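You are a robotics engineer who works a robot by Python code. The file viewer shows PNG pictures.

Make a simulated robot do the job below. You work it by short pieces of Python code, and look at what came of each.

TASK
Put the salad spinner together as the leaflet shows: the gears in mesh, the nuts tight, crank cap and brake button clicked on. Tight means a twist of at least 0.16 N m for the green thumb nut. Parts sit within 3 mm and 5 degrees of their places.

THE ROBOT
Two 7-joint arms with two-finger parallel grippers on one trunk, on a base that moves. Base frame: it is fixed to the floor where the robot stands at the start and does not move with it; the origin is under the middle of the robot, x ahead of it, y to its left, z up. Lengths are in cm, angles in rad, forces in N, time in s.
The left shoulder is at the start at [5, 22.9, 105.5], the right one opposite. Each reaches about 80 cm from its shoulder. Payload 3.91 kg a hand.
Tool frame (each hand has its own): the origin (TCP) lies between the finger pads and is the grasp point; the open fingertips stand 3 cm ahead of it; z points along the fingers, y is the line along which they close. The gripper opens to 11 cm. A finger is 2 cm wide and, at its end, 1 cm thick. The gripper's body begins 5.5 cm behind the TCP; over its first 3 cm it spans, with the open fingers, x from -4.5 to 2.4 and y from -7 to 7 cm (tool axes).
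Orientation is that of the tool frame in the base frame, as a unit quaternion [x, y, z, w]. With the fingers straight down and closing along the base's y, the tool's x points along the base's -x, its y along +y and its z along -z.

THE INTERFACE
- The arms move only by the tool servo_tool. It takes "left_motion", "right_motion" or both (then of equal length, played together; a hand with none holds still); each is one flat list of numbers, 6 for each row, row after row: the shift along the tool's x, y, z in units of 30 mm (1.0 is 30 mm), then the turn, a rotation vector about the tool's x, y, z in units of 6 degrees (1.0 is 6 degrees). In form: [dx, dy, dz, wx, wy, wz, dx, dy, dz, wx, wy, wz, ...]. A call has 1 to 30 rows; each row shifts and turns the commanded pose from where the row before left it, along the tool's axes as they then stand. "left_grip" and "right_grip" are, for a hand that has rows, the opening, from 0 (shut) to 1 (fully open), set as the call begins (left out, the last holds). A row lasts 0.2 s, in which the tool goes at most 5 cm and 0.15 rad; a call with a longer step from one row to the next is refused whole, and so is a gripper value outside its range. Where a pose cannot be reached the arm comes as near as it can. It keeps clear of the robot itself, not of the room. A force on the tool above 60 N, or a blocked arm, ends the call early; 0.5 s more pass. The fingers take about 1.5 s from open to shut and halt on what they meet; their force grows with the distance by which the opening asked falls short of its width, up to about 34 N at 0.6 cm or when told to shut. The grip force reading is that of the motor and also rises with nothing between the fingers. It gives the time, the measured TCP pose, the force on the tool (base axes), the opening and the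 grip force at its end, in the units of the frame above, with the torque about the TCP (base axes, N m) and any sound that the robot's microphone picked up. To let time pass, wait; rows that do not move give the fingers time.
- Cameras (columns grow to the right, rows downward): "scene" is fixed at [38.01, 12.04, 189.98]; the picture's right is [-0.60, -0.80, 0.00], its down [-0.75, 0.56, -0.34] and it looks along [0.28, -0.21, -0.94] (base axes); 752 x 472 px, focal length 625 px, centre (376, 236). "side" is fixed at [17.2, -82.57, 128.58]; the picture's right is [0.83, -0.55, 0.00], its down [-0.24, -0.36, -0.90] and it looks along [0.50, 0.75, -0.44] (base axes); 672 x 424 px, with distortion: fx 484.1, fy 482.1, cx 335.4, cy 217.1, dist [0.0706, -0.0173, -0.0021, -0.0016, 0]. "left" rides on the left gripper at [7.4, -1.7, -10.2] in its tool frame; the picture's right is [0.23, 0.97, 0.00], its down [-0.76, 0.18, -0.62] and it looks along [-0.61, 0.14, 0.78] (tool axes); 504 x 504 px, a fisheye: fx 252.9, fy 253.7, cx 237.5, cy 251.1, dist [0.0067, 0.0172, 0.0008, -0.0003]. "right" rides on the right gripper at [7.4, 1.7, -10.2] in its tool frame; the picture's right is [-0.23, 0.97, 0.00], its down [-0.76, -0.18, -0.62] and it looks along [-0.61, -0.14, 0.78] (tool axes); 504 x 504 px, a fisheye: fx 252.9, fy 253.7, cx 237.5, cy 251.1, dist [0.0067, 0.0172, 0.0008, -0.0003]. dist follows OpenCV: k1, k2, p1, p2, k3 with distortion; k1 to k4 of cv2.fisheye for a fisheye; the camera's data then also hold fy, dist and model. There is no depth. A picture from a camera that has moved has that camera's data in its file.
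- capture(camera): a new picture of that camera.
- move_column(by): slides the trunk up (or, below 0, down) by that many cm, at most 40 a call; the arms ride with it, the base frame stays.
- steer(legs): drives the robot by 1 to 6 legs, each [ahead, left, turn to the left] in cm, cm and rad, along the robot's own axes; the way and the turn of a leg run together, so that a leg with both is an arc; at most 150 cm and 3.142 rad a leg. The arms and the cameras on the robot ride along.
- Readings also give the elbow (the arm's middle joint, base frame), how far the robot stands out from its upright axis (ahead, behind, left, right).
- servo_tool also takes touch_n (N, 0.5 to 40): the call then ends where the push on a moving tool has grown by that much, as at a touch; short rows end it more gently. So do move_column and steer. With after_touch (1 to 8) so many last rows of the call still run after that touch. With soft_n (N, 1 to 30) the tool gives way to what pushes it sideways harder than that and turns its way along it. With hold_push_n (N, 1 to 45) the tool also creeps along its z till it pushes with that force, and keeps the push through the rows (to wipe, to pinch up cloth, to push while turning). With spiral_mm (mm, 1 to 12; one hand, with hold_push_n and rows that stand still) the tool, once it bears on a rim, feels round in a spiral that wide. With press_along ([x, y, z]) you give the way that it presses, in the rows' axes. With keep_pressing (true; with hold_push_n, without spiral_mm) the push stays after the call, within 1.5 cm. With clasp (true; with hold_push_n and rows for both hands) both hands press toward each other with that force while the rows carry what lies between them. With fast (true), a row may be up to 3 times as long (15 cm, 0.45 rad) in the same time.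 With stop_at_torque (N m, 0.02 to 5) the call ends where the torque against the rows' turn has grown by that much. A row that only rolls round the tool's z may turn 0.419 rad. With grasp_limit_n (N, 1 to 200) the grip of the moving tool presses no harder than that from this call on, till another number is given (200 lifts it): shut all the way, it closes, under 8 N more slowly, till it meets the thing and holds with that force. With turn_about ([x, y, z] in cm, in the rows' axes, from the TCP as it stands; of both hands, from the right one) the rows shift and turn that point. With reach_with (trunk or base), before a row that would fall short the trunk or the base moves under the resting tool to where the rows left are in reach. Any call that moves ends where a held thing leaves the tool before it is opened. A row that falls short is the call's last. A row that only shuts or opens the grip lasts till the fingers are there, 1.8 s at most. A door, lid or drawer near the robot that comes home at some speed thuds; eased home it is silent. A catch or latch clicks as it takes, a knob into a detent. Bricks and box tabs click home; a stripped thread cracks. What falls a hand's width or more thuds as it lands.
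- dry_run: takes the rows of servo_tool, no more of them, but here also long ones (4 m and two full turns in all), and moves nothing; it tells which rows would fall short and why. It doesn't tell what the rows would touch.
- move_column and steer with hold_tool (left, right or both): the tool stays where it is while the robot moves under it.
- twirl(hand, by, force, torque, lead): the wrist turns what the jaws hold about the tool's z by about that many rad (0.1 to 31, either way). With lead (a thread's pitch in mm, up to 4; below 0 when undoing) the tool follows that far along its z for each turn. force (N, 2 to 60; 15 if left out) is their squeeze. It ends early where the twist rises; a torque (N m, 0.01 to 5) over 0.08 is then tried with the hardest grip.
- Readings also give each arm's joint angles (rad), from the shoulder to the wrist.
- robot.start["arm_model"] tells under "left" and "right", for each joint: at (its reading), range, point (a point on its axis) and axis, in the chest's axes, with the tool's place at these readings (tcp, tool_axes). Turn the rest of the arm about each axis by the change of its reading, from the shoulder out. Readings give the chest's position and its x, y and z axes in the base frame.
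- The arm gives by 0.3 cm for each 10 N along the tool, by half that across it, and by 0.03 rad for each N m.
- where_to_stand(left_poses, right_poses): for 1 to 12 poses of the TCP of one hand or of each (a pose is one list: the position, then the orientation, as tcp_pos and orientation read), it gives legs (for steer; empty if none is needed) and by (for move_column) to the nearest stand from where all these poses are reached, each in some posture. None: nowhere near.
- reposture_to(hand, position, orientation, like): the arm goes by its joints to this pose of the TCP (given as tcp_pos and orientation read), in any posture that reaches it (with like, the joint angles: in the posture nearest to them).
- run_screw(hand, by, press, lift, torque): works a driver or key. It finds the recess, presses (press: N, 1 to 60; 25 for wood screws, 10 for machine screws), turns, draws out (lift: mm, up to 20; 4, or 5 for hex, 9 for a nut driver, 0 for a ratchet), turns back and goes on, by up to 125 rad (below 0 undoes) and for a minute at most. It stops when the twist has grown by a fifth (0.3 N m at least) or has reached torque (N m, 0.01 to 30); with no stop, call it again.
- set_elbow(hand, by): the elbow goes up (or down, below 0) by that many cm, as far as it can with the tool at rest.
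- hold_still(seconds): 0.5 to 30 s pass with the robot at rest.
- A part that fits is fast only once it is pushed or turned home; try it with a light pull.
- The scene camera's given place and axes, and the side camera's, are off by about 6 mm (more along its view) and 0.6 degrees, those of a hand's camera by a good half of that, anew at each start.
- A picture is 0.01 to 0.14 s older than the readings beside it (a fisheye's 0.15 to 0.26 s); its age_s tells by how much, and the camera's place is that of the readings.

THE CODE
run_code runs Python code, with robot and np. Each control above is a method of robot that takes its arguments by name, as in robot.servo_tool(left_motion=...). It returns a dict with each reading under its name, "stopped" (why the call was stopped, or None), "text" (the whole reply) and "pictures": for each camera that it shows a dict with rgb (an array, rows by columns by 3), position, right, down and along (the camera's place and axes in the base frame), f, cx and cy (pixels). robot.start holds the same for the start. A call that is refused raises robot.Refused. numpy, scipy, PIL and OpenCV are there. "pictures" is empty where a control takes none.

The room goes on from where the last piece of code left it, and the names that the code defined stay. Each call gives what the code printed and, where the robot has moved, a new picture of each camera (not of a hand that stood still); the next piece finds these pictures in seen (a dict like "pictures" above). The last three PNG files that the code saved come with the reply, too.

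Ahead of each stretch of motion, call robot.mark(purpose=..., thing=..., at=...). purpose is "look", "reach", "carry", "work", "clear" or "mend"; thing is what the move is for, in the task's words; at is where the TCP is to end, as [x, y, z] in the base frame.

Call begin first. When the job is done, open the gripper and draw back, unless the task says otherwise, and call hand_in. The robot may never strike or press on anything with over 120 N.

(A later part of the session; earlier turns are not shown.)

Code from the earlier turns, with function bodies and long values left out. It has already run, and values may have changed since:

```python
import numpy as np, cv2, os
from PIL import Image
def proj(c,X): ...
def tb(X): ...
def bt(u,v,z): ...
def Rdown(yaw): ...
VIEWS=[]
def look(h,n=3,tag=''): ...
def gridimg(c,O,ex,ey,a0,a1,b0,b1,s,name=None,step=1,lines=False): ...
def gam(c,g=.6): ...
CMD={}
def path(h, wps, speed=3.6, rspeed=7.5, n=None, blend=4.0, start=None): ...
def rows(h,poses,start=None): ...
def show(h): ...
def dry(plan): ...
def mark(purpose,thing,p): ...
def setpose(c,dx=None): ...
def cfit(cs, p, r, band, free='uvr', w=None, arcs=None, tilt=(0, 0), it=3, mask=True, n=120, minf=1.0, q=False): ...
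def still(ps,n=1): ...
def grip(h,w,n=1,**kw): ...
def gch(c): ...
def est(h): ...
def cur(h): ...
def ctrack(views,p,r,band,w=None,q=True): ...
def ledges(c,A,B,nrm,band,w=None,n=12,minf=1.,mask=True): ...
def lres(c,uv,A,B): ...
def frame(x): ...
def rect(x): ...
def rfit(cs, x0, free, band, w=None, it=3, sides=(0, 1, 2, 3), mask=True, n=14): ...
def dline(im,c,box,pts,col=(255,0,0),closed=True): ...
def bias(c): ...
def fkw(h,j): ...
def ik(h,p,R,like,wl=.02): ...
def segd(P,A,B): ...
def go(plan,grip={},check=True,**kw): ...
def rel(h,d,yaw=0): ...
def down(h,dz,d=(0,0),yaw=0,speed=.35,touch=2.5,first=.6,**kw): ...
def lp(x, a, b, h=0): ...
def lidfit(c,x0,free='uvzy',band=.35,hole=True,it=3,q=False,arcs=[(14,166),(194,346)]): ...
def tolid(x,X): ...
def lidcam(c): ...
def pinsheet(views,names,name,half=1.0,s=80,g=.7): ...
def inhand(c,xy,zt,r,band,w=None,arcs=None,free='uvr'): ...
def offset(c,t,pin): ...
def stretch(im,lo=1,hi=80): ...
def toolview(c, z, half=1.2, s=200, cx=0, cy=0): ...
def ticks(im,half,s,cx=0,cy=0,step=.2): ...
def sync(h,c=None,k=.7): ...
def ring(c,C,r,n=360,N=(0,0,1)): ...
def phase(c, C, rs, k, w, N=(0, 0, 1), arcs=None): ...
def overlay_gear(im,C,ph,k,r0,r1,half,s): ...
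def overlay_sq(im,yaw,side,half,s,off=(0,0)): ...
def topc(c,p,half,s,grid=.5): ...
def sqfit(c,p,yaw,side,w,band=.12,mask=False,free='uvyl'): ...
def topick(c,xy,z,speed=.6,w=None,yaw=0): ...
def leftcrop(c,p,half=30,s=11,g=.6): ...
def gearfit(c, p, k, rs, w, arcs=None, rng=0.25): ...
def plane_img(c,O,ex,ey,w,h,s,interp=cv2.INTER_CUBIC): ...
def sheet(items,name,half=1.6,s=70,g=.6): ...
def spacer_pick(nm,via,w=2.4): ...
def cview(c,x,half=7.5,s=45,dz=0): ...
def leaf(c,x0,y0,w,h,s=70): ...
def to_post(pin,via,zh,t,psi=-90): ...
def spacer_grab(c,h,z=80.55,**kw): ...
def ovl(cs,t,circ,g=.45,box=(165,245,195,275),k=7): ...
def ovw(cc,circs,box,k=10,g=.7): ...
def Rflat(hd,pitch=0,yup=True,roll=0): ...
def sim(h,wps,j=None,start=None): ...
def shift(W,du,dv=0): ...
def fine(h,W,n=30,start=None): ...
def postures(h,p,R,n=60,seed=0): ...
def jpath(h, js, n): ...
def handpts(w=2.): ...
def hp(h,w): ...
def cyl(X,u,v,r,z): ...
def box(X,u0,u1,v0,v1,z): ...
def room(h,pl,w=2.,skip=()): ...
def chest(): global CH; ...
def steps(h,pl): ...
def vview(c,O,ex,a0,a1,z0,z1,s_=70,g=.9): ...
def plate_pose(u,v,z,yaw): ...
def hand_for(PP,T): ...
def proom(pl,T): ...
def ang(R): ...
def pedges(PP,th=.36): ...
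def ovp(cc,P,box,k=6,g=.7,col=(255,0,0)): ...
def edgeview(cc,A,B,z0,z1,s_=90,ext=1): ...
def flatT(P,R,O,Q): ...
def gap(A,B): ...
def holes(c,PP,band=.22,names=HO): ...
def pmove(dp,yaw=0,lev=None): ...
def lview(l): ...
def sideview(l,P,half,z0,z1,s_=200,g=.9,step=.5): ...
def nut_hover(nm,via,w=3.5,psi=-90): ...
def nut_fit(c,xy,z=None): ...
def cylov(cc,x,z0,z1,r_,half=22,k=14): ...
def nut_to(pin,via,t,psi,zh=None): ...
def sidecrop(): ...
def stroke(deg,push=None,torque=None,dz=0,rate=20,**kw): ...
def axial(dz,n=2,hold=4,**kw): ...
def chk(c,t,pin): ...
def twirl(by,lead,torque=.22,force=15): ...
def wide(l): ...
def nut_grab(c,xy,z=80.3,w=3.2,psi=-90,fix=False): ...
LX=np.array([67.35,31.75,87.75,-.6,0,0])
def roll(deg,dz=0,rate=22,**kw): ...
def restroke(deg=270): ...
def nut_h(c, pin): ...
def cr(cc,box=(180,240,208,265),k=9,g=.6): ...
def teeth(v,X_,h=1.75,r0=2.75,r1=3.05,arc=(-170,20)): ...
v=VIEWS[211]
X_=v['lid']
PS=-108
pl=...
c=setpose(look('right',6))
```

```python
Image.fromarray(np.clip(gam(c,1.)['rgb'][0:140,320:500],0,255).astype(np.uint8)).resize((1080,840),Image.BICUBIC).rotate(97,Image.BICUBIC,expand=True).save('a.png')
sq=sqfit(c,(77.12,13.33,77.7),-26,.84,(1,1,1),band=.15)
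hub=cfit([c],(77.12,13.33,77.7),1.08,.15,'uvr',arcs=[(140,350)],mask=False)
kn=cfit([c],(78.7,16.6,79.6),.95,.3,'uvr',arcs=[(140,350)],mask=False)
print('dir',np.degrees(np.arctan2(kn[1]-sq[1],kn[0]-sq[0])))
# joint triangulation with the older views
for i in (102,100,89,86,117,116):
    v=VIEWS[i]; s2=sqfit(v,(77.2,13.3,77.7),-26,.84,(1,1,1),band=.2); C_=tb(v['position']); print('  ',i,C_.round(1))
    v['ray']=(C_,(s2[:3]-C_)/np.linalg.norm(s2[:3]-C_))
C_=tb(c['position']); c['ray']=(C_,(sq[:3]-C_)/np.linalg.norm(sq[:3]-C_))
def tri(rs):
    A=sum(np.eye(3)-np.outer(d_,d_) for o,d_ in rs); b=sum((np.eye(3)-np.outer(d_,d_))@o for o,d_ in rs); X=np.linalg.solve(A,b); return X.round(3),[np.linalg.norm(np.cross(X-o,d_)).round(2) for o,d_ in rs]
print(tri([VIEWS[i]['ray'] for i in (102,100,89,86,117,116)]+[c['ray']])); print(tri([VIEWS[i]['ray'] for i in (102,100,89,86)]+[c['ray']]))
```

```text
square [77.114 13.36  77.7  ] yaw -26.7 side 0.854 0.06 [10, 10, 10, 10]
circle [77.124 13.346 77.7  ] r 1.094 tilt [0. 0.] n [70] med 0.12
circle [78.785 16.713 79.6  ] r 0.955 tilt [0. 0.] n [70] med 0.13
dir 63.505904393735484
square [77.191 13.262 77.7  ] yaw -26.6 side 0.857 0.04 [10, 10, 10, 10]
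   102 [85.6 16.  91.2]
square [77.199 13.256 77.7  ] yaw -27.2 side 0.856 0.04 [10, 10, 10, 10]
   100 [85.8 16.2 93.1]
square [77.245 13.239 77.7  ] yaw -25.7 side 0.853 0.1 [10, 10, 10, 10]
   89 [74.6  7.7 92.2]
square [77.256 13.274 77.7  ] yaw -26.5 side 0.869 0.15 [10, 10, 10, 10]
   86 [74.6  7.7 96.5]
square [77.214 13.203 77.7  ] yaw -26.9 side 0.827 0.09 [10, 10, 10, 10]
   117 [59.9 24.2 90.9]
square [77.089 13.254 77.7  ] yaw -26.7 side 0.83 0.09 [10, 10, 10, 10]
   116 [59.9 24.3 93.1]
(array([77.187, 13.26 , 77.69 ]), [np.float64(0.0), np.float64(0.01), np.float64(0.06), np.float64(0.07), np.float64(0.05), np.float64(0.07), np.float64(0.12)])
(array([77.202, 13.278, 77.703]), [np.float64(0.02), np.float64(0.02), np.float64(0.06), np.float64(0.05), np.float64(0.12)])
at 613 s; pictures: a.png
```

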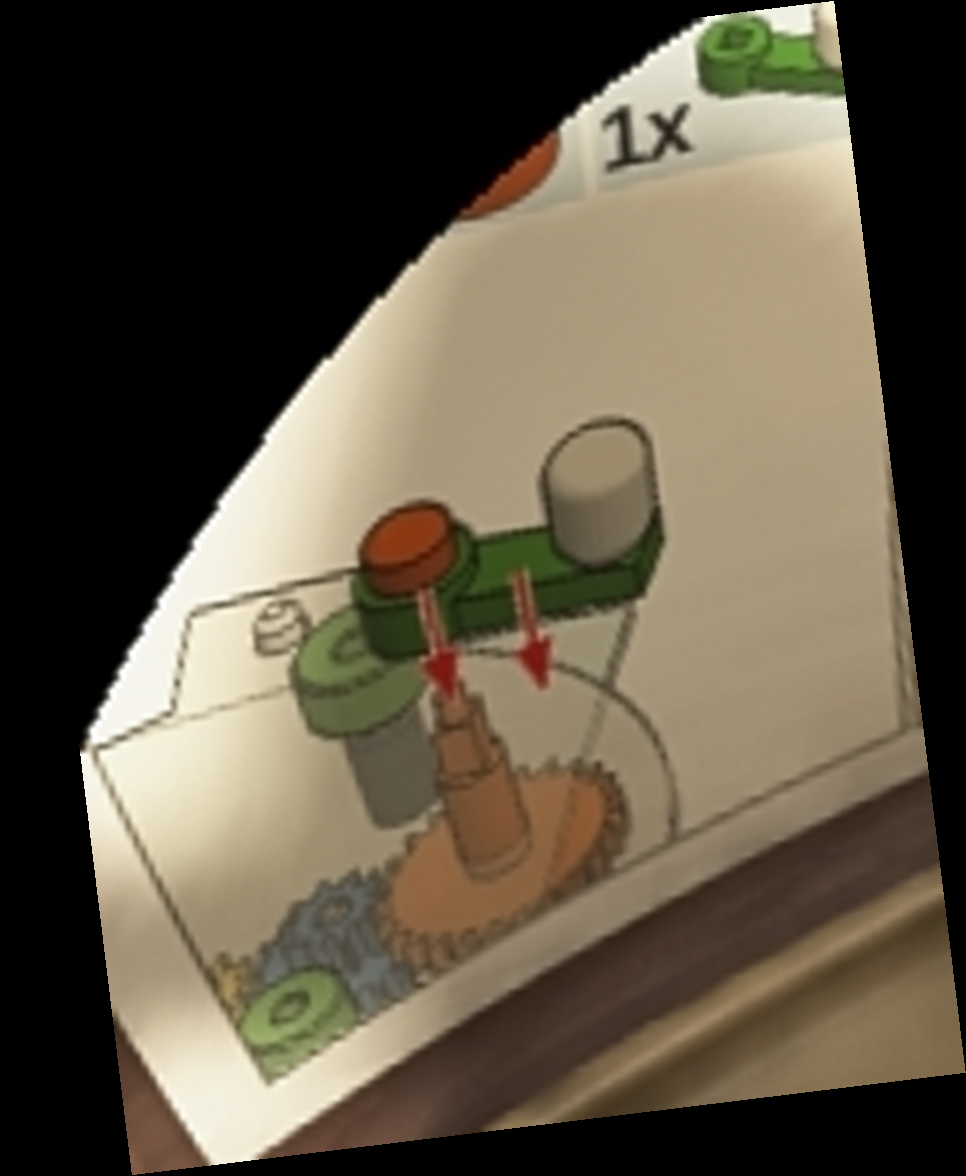

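```python
xy=np.array([77.12,13.35])-tb(c['R'].apply([-.03,-.04,0]))[:2]
topick(c,xy,79.9,speed=.8,w=3.0); show('right')
c1=setpose(look('right',6)); s1=sqfit(c1,(77.12,13.35,77.7),-26.7,.85,(1,1,1),band=.2); print('in tool',c1['R'].inv().apply(bt(*s1[:3])-c1['P']).round(3))
grip('right',0,grasp_limit_n=20)
c2=setpose(look('right',6)); s2=sqfit(c2,s1[:3],-26.7,.85,(1,1,1),band=.2); t=c2['R'].inv().apply(bt(*s2[:3])-c2['P']); print('t',t.round(3))
hub=cfit([c2],s2[:3],1.09,.15,'uvr',arcs=[(215,290)],mask=False)
kn=cfit([c2],(s2[0]+1.67,s2[1]+3.35,79.6),.955,.3,'uvr',arcs=[(140,350)],mask=False); tk=c2['R'].inv().apply(bt(*kn[:3])-c2['P'])
print('dir',np.degrees(np.arctan2(kn[1]-s2[1],kn[0]-s2[0])),'psi',ang(c2['R'])[0],'tk',tk.round(3))
Image.fromarray(topc(gam(c2,.9),(78,14.8,77.7),4,120,1)).save('a.png')
```

```text
right cmd [77.18 13.38 79.92] -108.0 [0. 0.] | meas [77.22 13.38 79.99] -107.84 [ 0.08 -0.08] | fk [77.02 13.37 79.87] -107.91 [ 0.08 -0.16] | F [-0.3 -0.1 -0.3] T [ 0.01 -0.03 -0.01] w 3.04 gf 0.1 j [1.56, 0.454, -1.772, 1.454, -1.559, 1.367, -0.166]
square [77.154 13.371 77.7  ] yaw -27.7 side 0.884 0.05 [10, 10, 10, 10]
in tool [-0.047 -0.019  2.249]
right cmd [77.18 13.38 79.92] -108.0 [0. 0.] | meas [77.22 13.37 79.99] -107.84 [ 0.08 -0.08] | fk [77.02 13.36 79.87] -107.92 [ 0.08 -0.16] | F [-0.   0.1  0. ] T [0.   0.   0.01] w 2.05 gf 18.7 j [1.56, 0.454, -1.772, 1.454, -1.559, 1.367, -0.166]
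t 615.5 stopped None chest [ 24.9   19.77 105.7 ]
   > left_mean force: [-0.34, 0.43, -0.16]
   > right_mean force: [-0.04, -0.28, -0.27]
   > right joints allow a turn about the tool's z of: [3.142, -2.793]
square [77.161 13.375 77.7  ] yaw -28.1 side 0.896 0.1 [10, 10, 10, 10]
t [-0.038 -0.016  2.245]
circle [77.156 13.327 77.7  ] r 1.069 tilt [0. 0.] n [25] med 0.08
circle [78.817 16.738 79.6  ] r 0.952 tilt [0. 0.] n [70] med 0.11
dir 63.788543680091806 psi -107.91 tk [3.668 0.53  0.34 ]
at 616 s; pictures: scene, right, side, a.png
```

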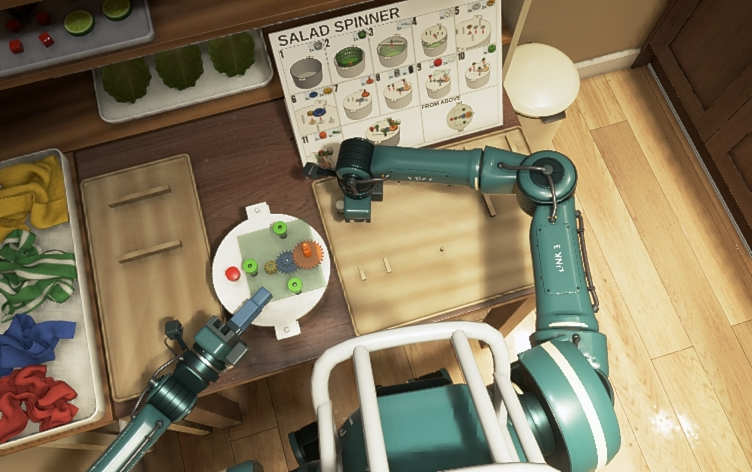

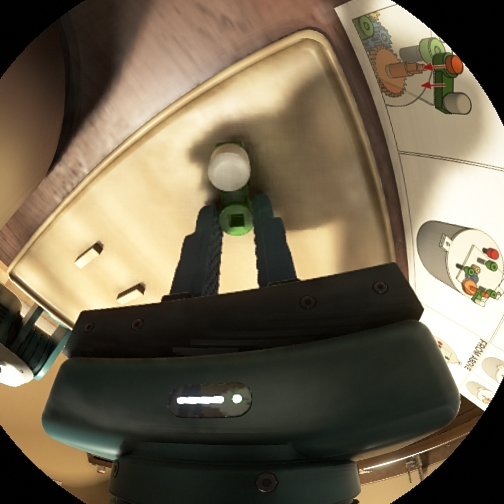

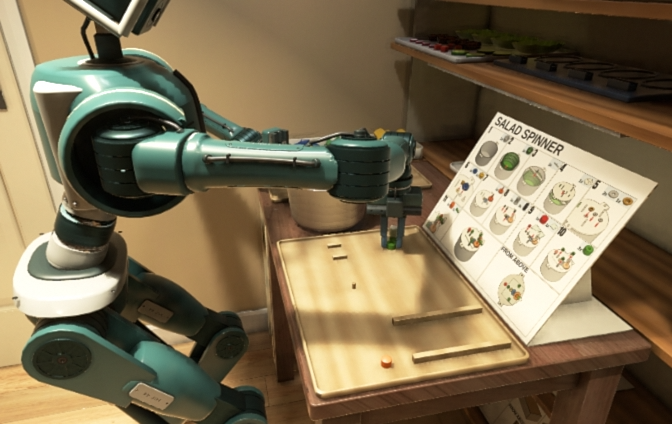

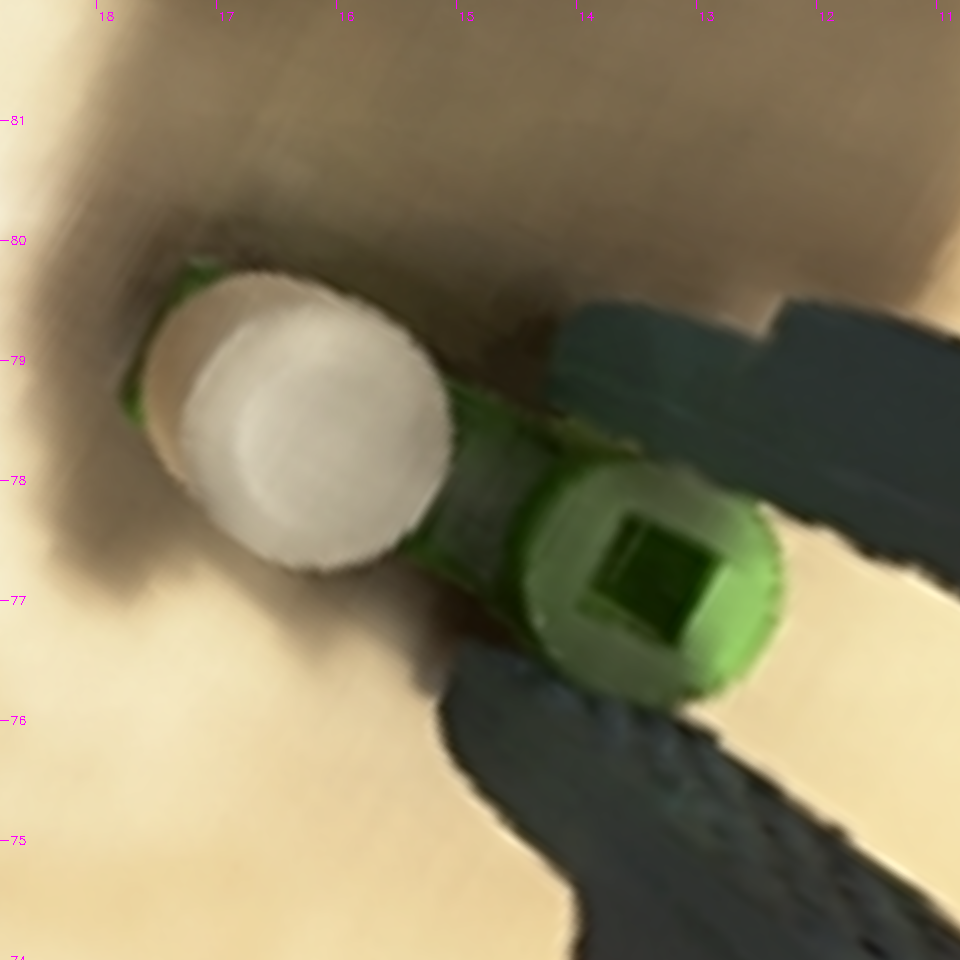

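```python
t=np.array([-.05,-.02,2.245]); LX=np.array([67.3,31.8,87.75,-.7,0,0]); PS=-270.6
T_=tb(lp(LX,6.6,0)); off=tb(Rdown(PS).apply([t[0],t[1],0])); A=np.array([T_[0]-off[0],T_[1]-off[1],98.5]); print(A)
mark('carry','green crank',(A[0],A[1],95.8))
pl=path('right',[((77.18,13.38,83),Rdown(-108)),((76.5,14,94),Rdown(-185)),((71.5,20,100),Rdown(-240)),(A+[0,0,1.3],Rdown(PS)),(A,Rdown(PS))],speed=3.6,rspeed=8.2,blend=3.5); room('right',pl,2.2); steps('right',pl)
for p,R in pl: print(tb(p).round(1),round(ang(R)[0]),end=' | ')
print(); dry({'right':pl})
```

```text
[67.1988453  25.15070474 98.5       ]
right room {'table': (np.float64(0.6), 0), 'bowl': (np.float64(4.1), 4), 'shaft': (np.float64(1.1), 27), 'pF': (np.float64(4.9), 27), 'pN': (np.float64(4.9), 27)}
right 28 max step 1.60 0.143
[77.2 13.4 80.2] -108 | [77.2 13.4 80.9] -108 | [77.2 13.4 82.2] -108 | [77.1 13.4 83.3] -110 | [77.1 13.4 84.1] -116 | [77.1 13.5 85. ] -122 | [77.  13.6 86.1] -130 | [76.9 13.6 87.3] -138 | [76.8 13.7 88.4] -146 | [76.8 13.8 89.6] -154 | [76.7 13.8 90.8] -163 | [76.6 14.  91.9] -171 | [76.3 14.2 92.9] -179 | [76.  14.6 94. ] 173 | [75.5 15.2 95. ] 165 | [74.8 16.  96. ] 156 | [74.1 16.9 96.9] 148 | [73.3 17.8 97.8] 140 | [72.6 18.7 98.6] 132 | [71.8 19.7 99.2] 124 | [70.8 20.8 99.7] 116 | [69.8 22.  99.9] 108 | [68.9 23.1 99.9] 101 | [68.2 24.  99.8] 96 | [67.6 24.7 99.8] 92 | [67.3 25.  99.5] 89 | [67.2 25.2 98.8] 89 | [67.2 25.2 98.5] 89 | 
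28 every row is in reach
at 616 s; pictures: scene, side
```

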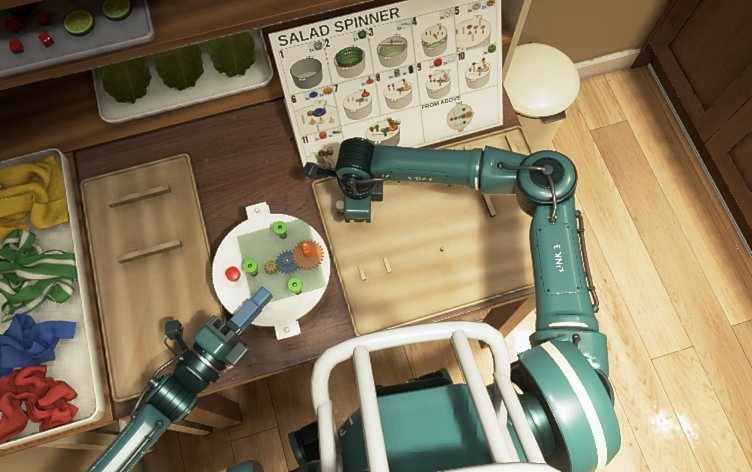

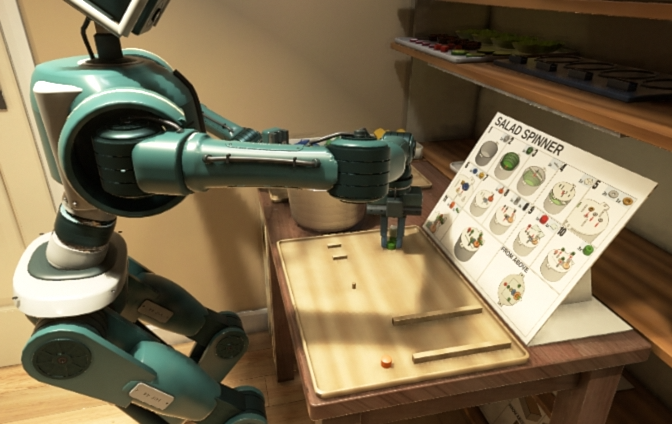

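```python
go({'right':still(pl,2)},check=False)
c=setpose(look('right',8)); sync('right',c); X_=lidfit(c,LX,hole=False,free='uvz')
def hubfit(c,t,rel_=171.3):
    ps=ang(c['R'])[0]; P=tb(c['P']+c['R'].apply(t)); s_=sqfit(c,P,(ps+rel_+45)%90-45,.87,(1,1,1),band=.15); tt=c['R'].inv().apply(bt(*s_[:3])-c['P'])
    K=tb(c['P']+c['R'].apply(tk)); kn=cfit([c],K,.955,.2,'uvr',arcs=[(ps+rel_+77,ps+rel_+287)],mask=False,q=True)
    print('t',tt.round(3),'knob',c['R'].inv().apply(bt(*kn[:3])-c['P']).round(3),'dir',np.degrees(np.arctan2(kn[1]-s_[1],kn[0]-s_[0])).round(1)); return tt
t2=hubfit(c,t); d=offset(c,t,'orange'); print('tool',c['R'].inv().apply(bt(*d)).round(3))
Image.fromarray(topc(gam(c,1.),tb(lp(X_,6.6,0,1.75)),4,110,1)).save('a.png')
l=setpose(look('left',8)); Image.fromarray(sideview(l,(67.3,25.15),2.5,91.5,97.5,160,.8,.5)).save('b.png'); sidecrop().save('c.png')
```

```text
right cmd [67.2  25.15 98.5 ] 89.4 [0. 0.] | meas [67.21 25.15 98.57] 89.43 [ 0.09 -0.07] | fk [67.34 25.23 98.55] 89.4 [-0.05 -0.05] | F [0.2 0.2 0.5] T [-0.    0.03 -0.04] w 2.05 gf 18.7 j [2.03, 0.192, -1.756, 1.55, -1.117, 1.499, 2.972]
t 621.8 stopped None chest [ 25.11  19.82 105.55]
   > left_mean force: [0.0, -0.14, -0.1]
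   > right_mean force: [0.31, -0.11, 0.21]
   > right joints allow a turn about the tool's z of: [0.524, -5.934]
lid right [67.372 31.969 87.727] yaw -0.7 tilt [0. 0.] med 0.22 86 0 [8, 7, 8, 8]
square [67.206 25.356 96.261] yaw -14.1 side 0.816 0.2 [10, 9, 10, 10]
t [-0.132  0.068  2.245] knob [3.676 0.55  0.34 ] dir -97.8
offset [-1.000e-03  9.700e-02 -8.533e+00]
tool [-1.100e-01  4.000e-03  8.533e+00]
at 622 s; pictures: scene, right, side, a.png, b.png, c.png
```

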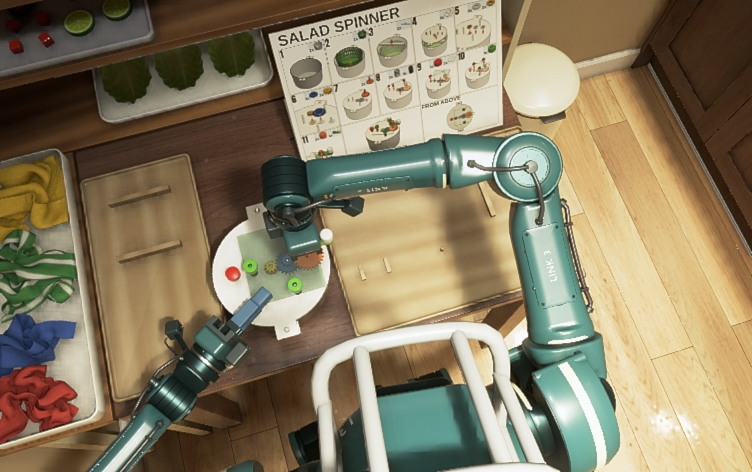

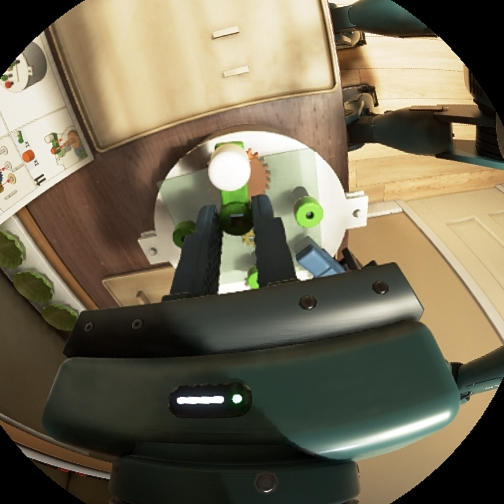

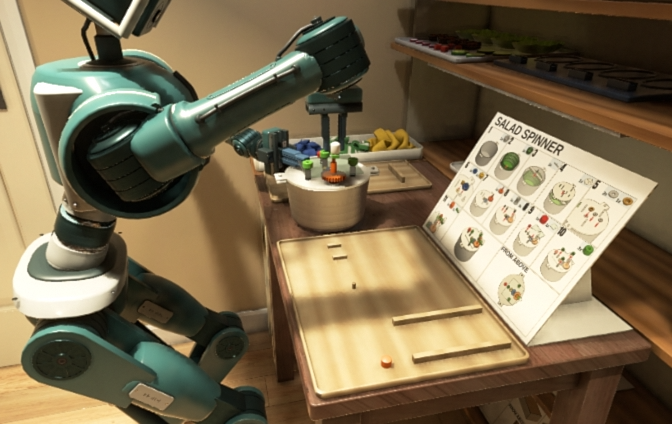

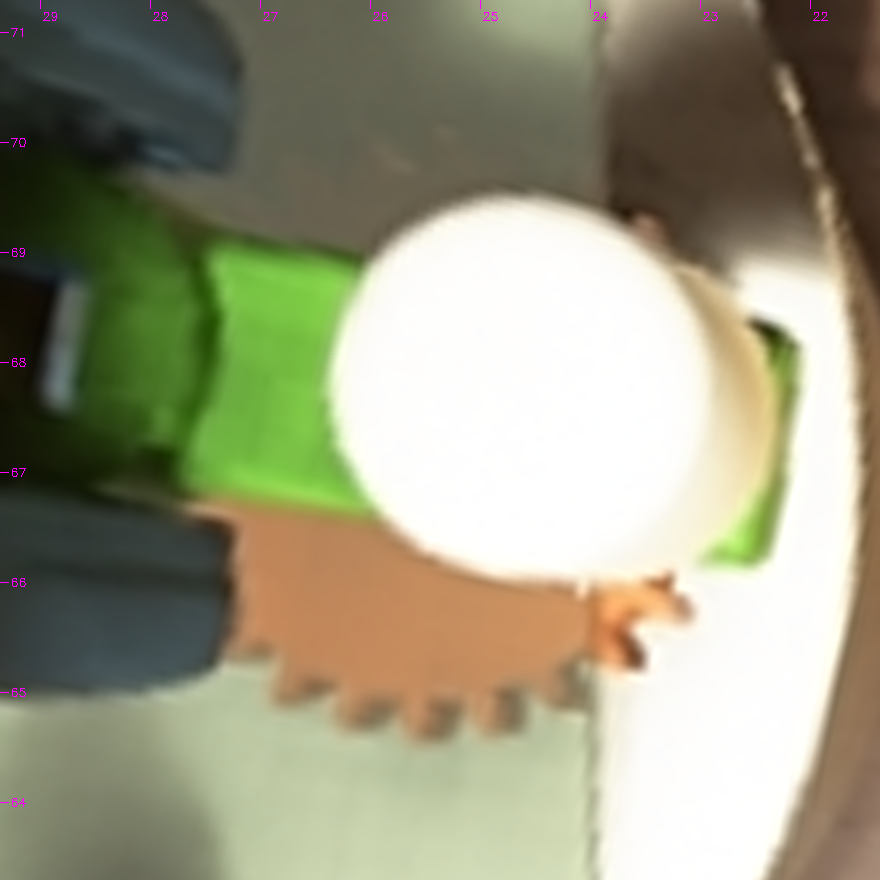

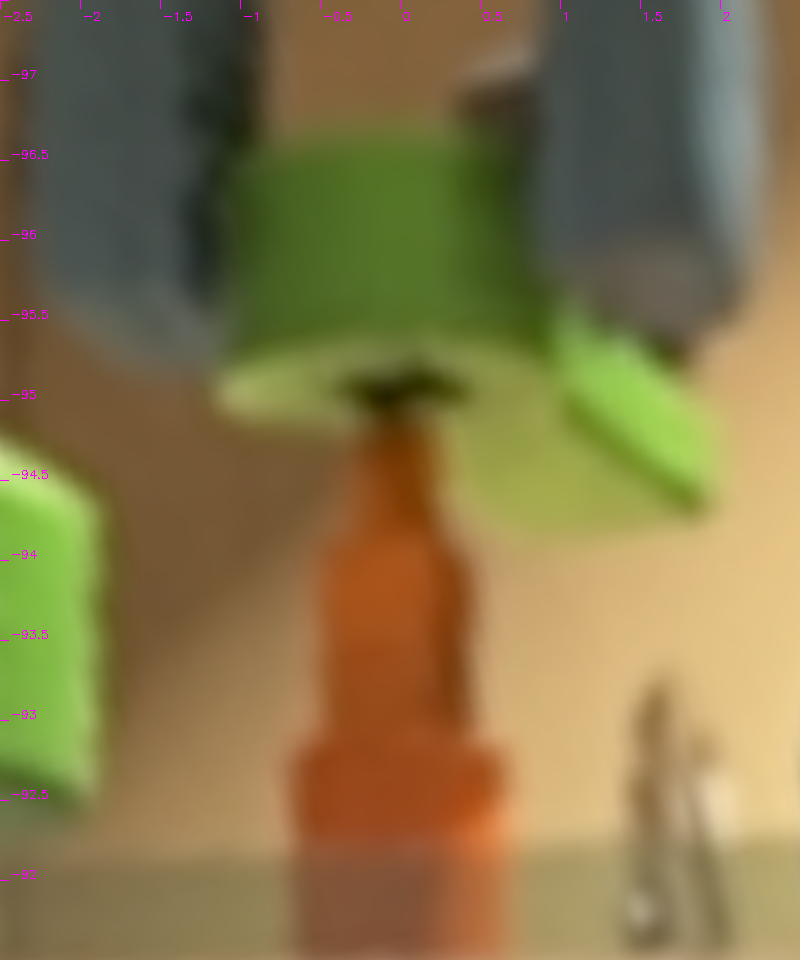

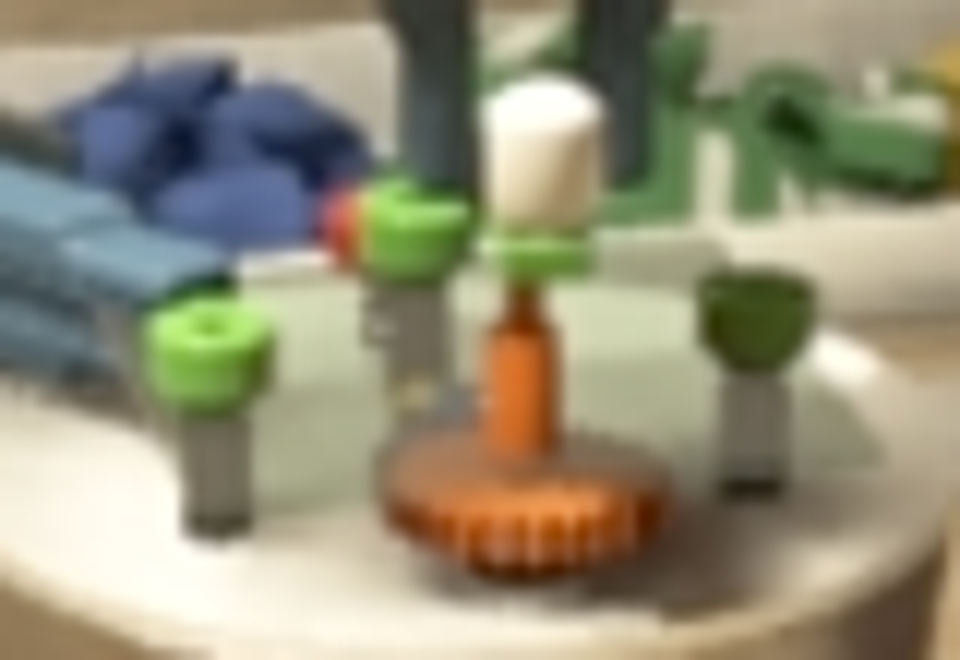

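```python
z_h=cur('right')[2]
down('right',2.7,(0,.08),speed=.22,touch=2.5,first=.15)
c=setpose(look('right',8)); X_=lidfit(c,X_,hole=False,free='uvz'); t2=hubfit(c,t); d=offset(c,t,'orange'); print('tool',c['R'].inv().apply(bt(*d)).round(3),'sank',z_h-cur('right')[2])
l=setpose(look('left',8)); Image.fromarray(sideview(l,(67.3,25.15),2.5,91,97,160,.8,.5)).save('b.png')
Image.fromarray(cr(c,(180,245,200,272),12,.5)).save('a.png')
```

```text
right cmd [67.25 25.28 96.28] 89.4 [0. 0.] | meas [67.23 25.22 96.27] 89.5 [-0.23 -0.12] | fk [67.3  25.26 96.22] 89.49 [-0.18 -0.1 ] | F [-0.6 -1.  -0.1] T [ 0.02 -0.03  0.01] w 2.05 gf 19.0 j [1.997, 0.192, -1.782, 1.576, -1.148, 1.457, 2.986]
t 625.4
   > right joints allow a turn about the tool's z of: [0.524, -5.934]
   > stopped in row 15 (right hand): the force on the tool changed by as much as was asked; the commanded pose now lies on the row's line, as far along as the tool got
lid right [67.33  32.004 87.751] yaw -0.7 tilt [0. 0.] med 0.24 80 0 [8, 7, 8, 8]
square [67.238 25.126 94.009] yaw -20.6 side 0.78 0.29 [10, 10, 10, 8]
t [ 0.16  -0.043  2.245] knob [3.684 0.551 0.34 ] dir -100.0
offset [ 0.032  0.068 -6.257]
tool [-0.084 -0.054  6.257] sank 2.227984829417153
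at 625 s; pictures: scene, right, side, b.png, a.png
```

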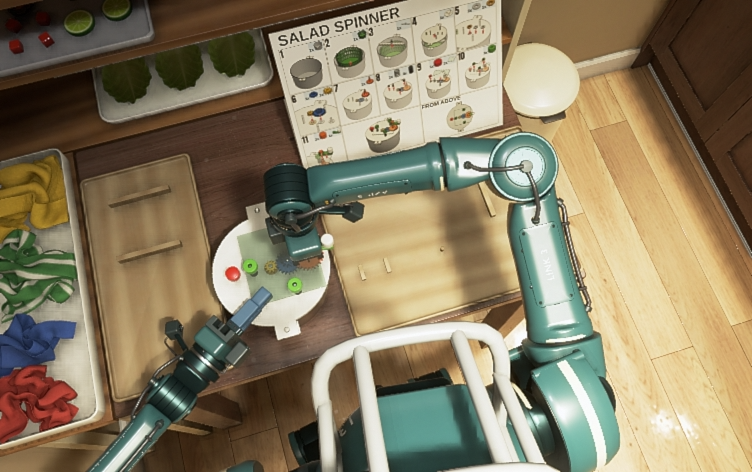

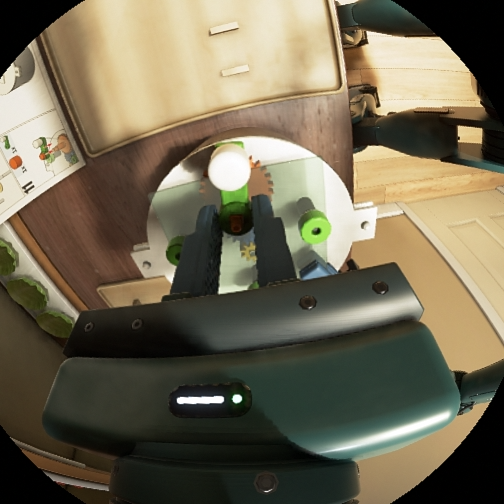

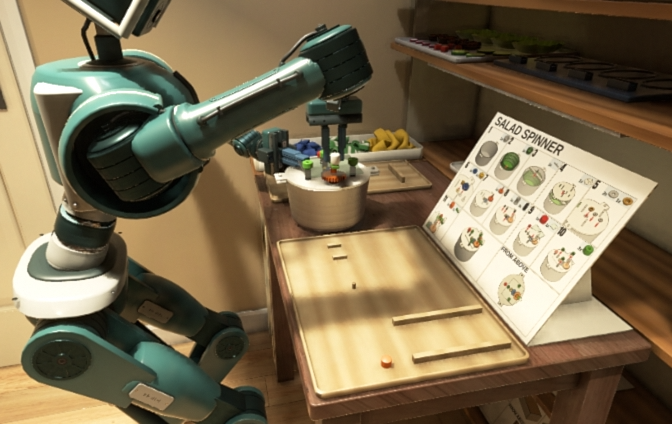

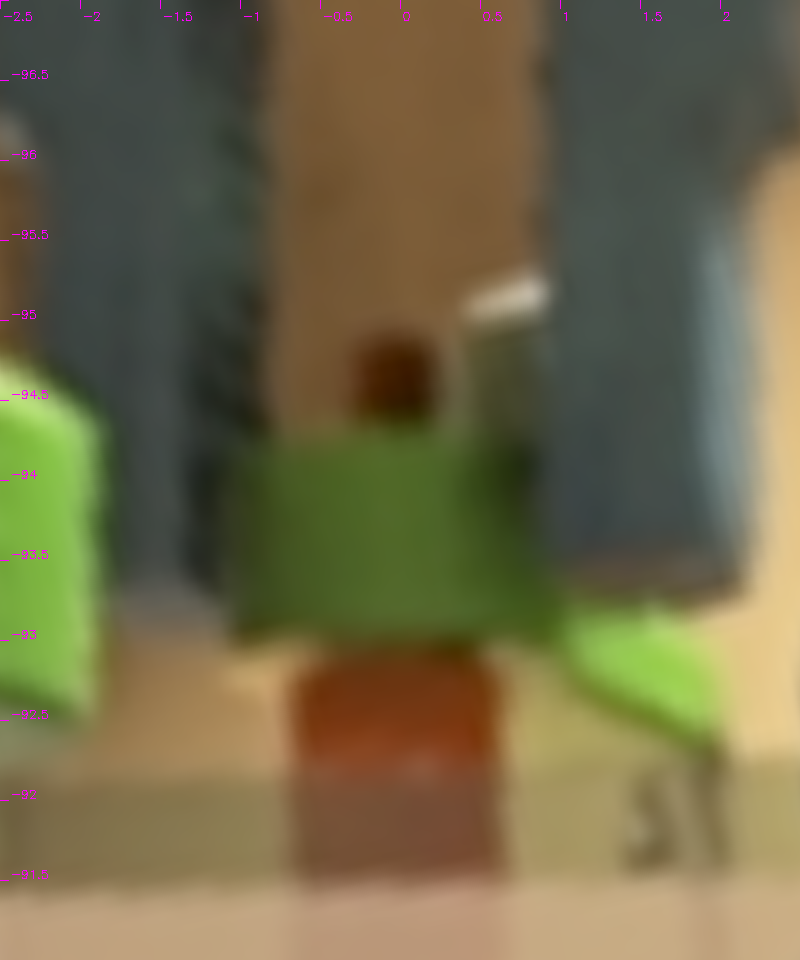

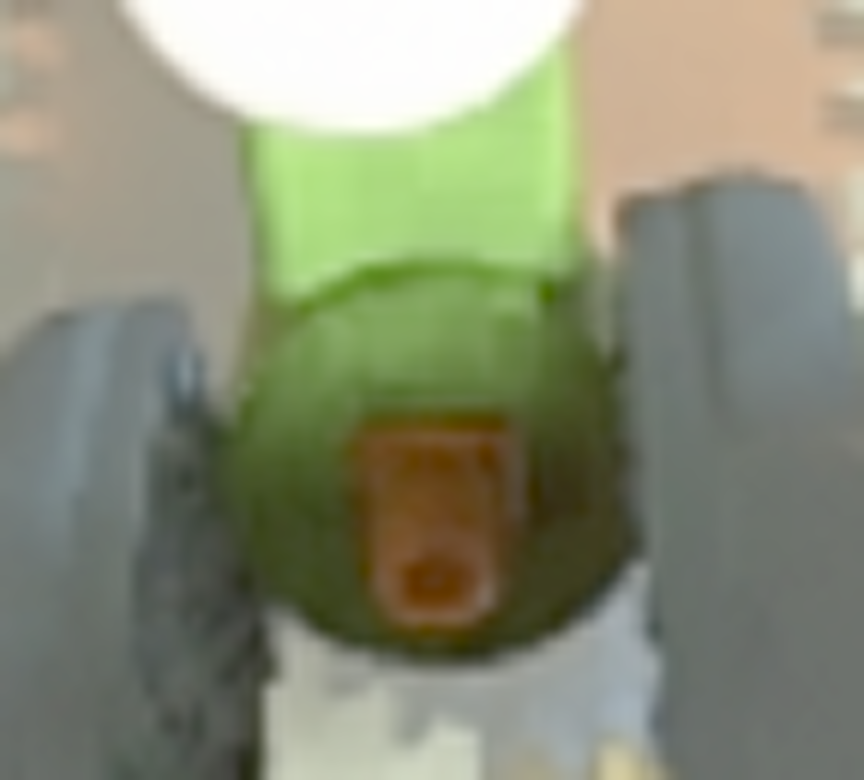

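```python
v=VIEWS[211]; a=topc(gam(v,1.),tb(lp(v['lid'],1.5,0,1.2)),4,110,1)
v=VIEWS[207]
b=np.array(Image.fromarray(np.clip(gam(v,1.3)['rgb'][0:80,260:400],0,255).astype(np.uint8)).resize((1120,640),Image.BICUBIC))
Image.fromarray(a).save('a.png'); Image.fromarray(b).save('b.png')
# views that show the leaflet's top view and step 3 best
n=np.array([-1,0,.585]); n/=np.linalg.norm(n); up=np.array([.585,0,1]); up/=np.linalg.norm(up)
def leafimg(v,v0,v1,s0,s1,s=40):
    O=bt(87.6,0,77); return gridimg(gam(v,1.2),O,bt(0,-1,0),-bt(*up),-v0,-v1,-s1,-s0,s,None,5)
best=[]
for i,v in enumerate(VIEWS):
    if v['hand'] in('right','left') and 'P' in v:
        P=bt(*(np.array([87.6,-12,77])+up*5)); dv=P-v['position']; D=np.linalg.norm(dv); q=np.ravel(proj(v,P))
        if dv@v['along']/D>.5 and 30<q[0]<474 and 30<q[1]<230: best.append((round(D/abs(tb(dv)@n/D),1),i))
best.sort(); print(best[:8])
Image.fromarray(np.hstack([leafimg(VIEWS[i],-5,-20,-1,12,50) for _,i in best[:2]])).save('c.png')
```

```text
[(np.float64(21.6), 18), (np.float64(43.6), 21), (np.float64(50.8), 140), (np.float64(50.8), 148), (np.float64(56.0), 135), (np.float64(56.0), 136), (np.float64(56.1), 131), (np.float64(56.1), 133)]
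at 625 s; pictures: a.png, b.png, c.png
```

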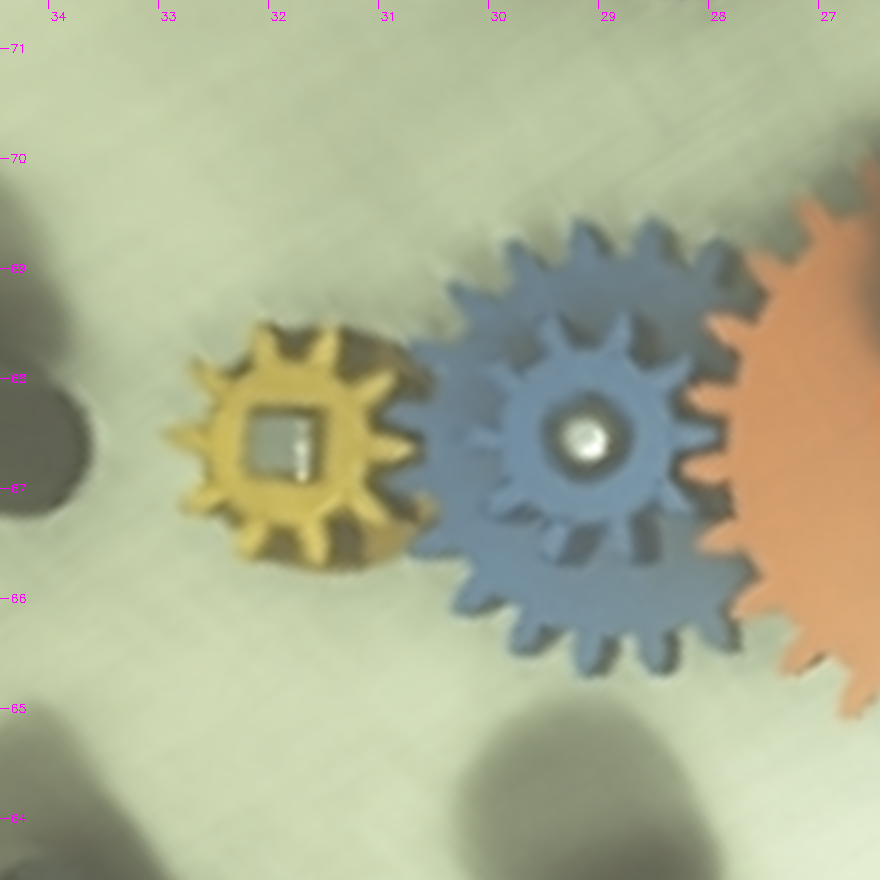

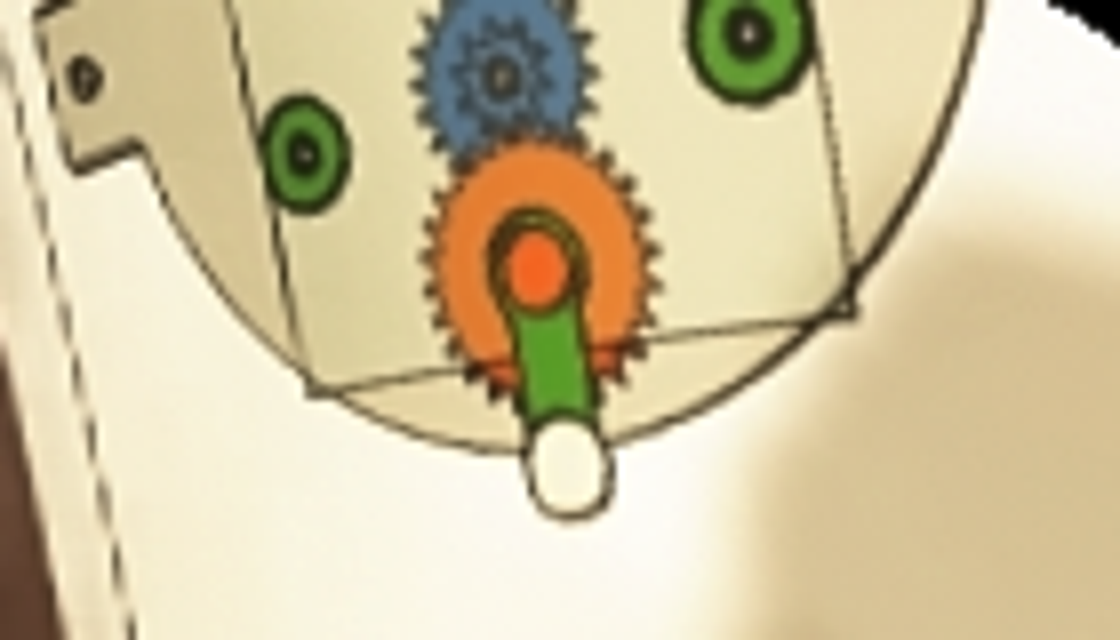

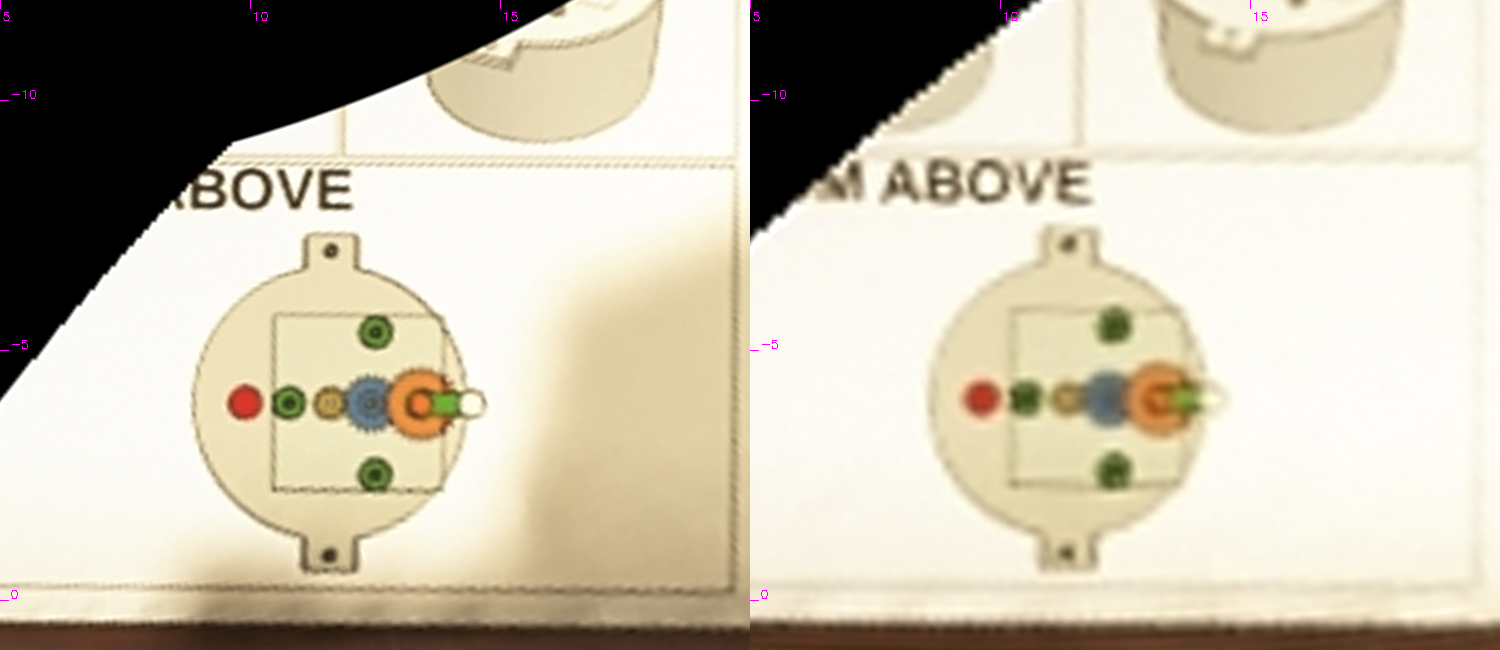

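```python
mark('work','green crank',tuple(cur('right')))
p,R=rel('right',(0,0,0),5.7)
go({'right':still(path('right',[(p,R)],n=3),2)},check=False)
c=setpose(look('right',8)); X_=lidfit(c,X_,hole=False); t2=hubfit(c,t); print('dir',ang(c['R'])[0]+171.3-360)
Image.fromarray(topc(gam(c,.9),tb(lp(X_,3.5,0,1.5)),6,80,1)).save('a.png')
sc=[]
for i,v in enumerate(VIEWS):
    if v['hand']=='right' and 'P' in v:
        P=bt(64.3,-19.9,77.2); dvec=P-v['position']; D=np.linalg.norm(dvec); q=np.ravel(proj(v,P))
        if dvec@v['along']/D>.45 and 10<q[0]<494 and 10<q[1]<260: sc.append((round(D,1),i,tb(v['position']).round(0),q.round(0)))
sc.sort(key=lambda x:x[0])
for s_ in sc[:12]: print(s_)
ims=[topc(gam(VIEWS[s_[1]],1.),(64.3,-19.9,77.4),2,100,1) for s_ in sc[:12]]
Image.fromarray(np.vstack([np.hstack(ims[k:k+4]) for k in (0,4,8)])).save('b.png')
```

```text
right cmd [67.25 25.28 96.28] 95.1 [0. 0.] | meas [67.26 25.24 96.28] 95.32 [-0.1   0.06] | fk [67.34 25.29 96.25] 95.23 [-0.07  0.02] | F [-0.  -0.8 -0.6] T [ 0.01 -0.01 -0.01] w 2.05 gf 18.6 j [1.988, 0.194, -1.77, 1.576, -1.159, 1.464, 2.89]
t 626.4 stopped None chest [ 25.12  19.82 105.55]
   > left_mean force: [-0.1, 0.11, -0.12]
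   > right_mean force: [0.21, -0.58, -0.19]
   > right joints allow a turn about the tool's z of: [0.698, -5.934]
lid right [67.335 31.991 87.715] yaw -0.63 tilt [0. 0.] med 0.23 80 0 [8, 8, 8, 8]
square [67.252 25.084 93.975] yaw -12.8 side 0.691 0.18 [10, 10, 10, 10]
t [0.204 0.022 2.245] knob [3.675 0.551 0.34 ] dir -93.4
dir -93.45999999999998
(np.float64(14.9), 194, array([ 62., -15.,  91.]), array([304., 166.]))
(np.float64(17.5), 193, array([ 62., -14.,  94.]), array([288., 151.]))
(np.float64(18.7), 46, array([ 58., -10.,  92.]), array([357., 208.]))
(np.float64(20.0), 167, array([66., -8., 93.]), array([253., 241.]))
(np.float64(21.0), 19, array([ 76., -10.,  91.]), array([ 91., 249.]))
(np.float64(22.4), 108, array([ 81., -15.,  91.]), array([ 50., 227.]))
(np.float64(22.4), 109, array([ 81., -15.,  91.]), array([ 50., 227.]))
(np.float64(23.7), 106, array([ 81., -14.,  93.]), array([ 62., 218.]))
(np.float64(23.7), 107, array([ 81., -14.,  93.]), array([ 62., 218.]))
(np.float64(24.9), 18, array([76., -9., 96.]), array([116., 217.]))
(np.float64(26.0), 205, array([ 86., -15.,  91.]), array([ 15., 242.]))
(np.float64(26.0), 207, array([ 86., -15.,  91.]), array([ 15., 242.]))
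at 626 s; pictures: scene, right, side, a.png, b.png
```

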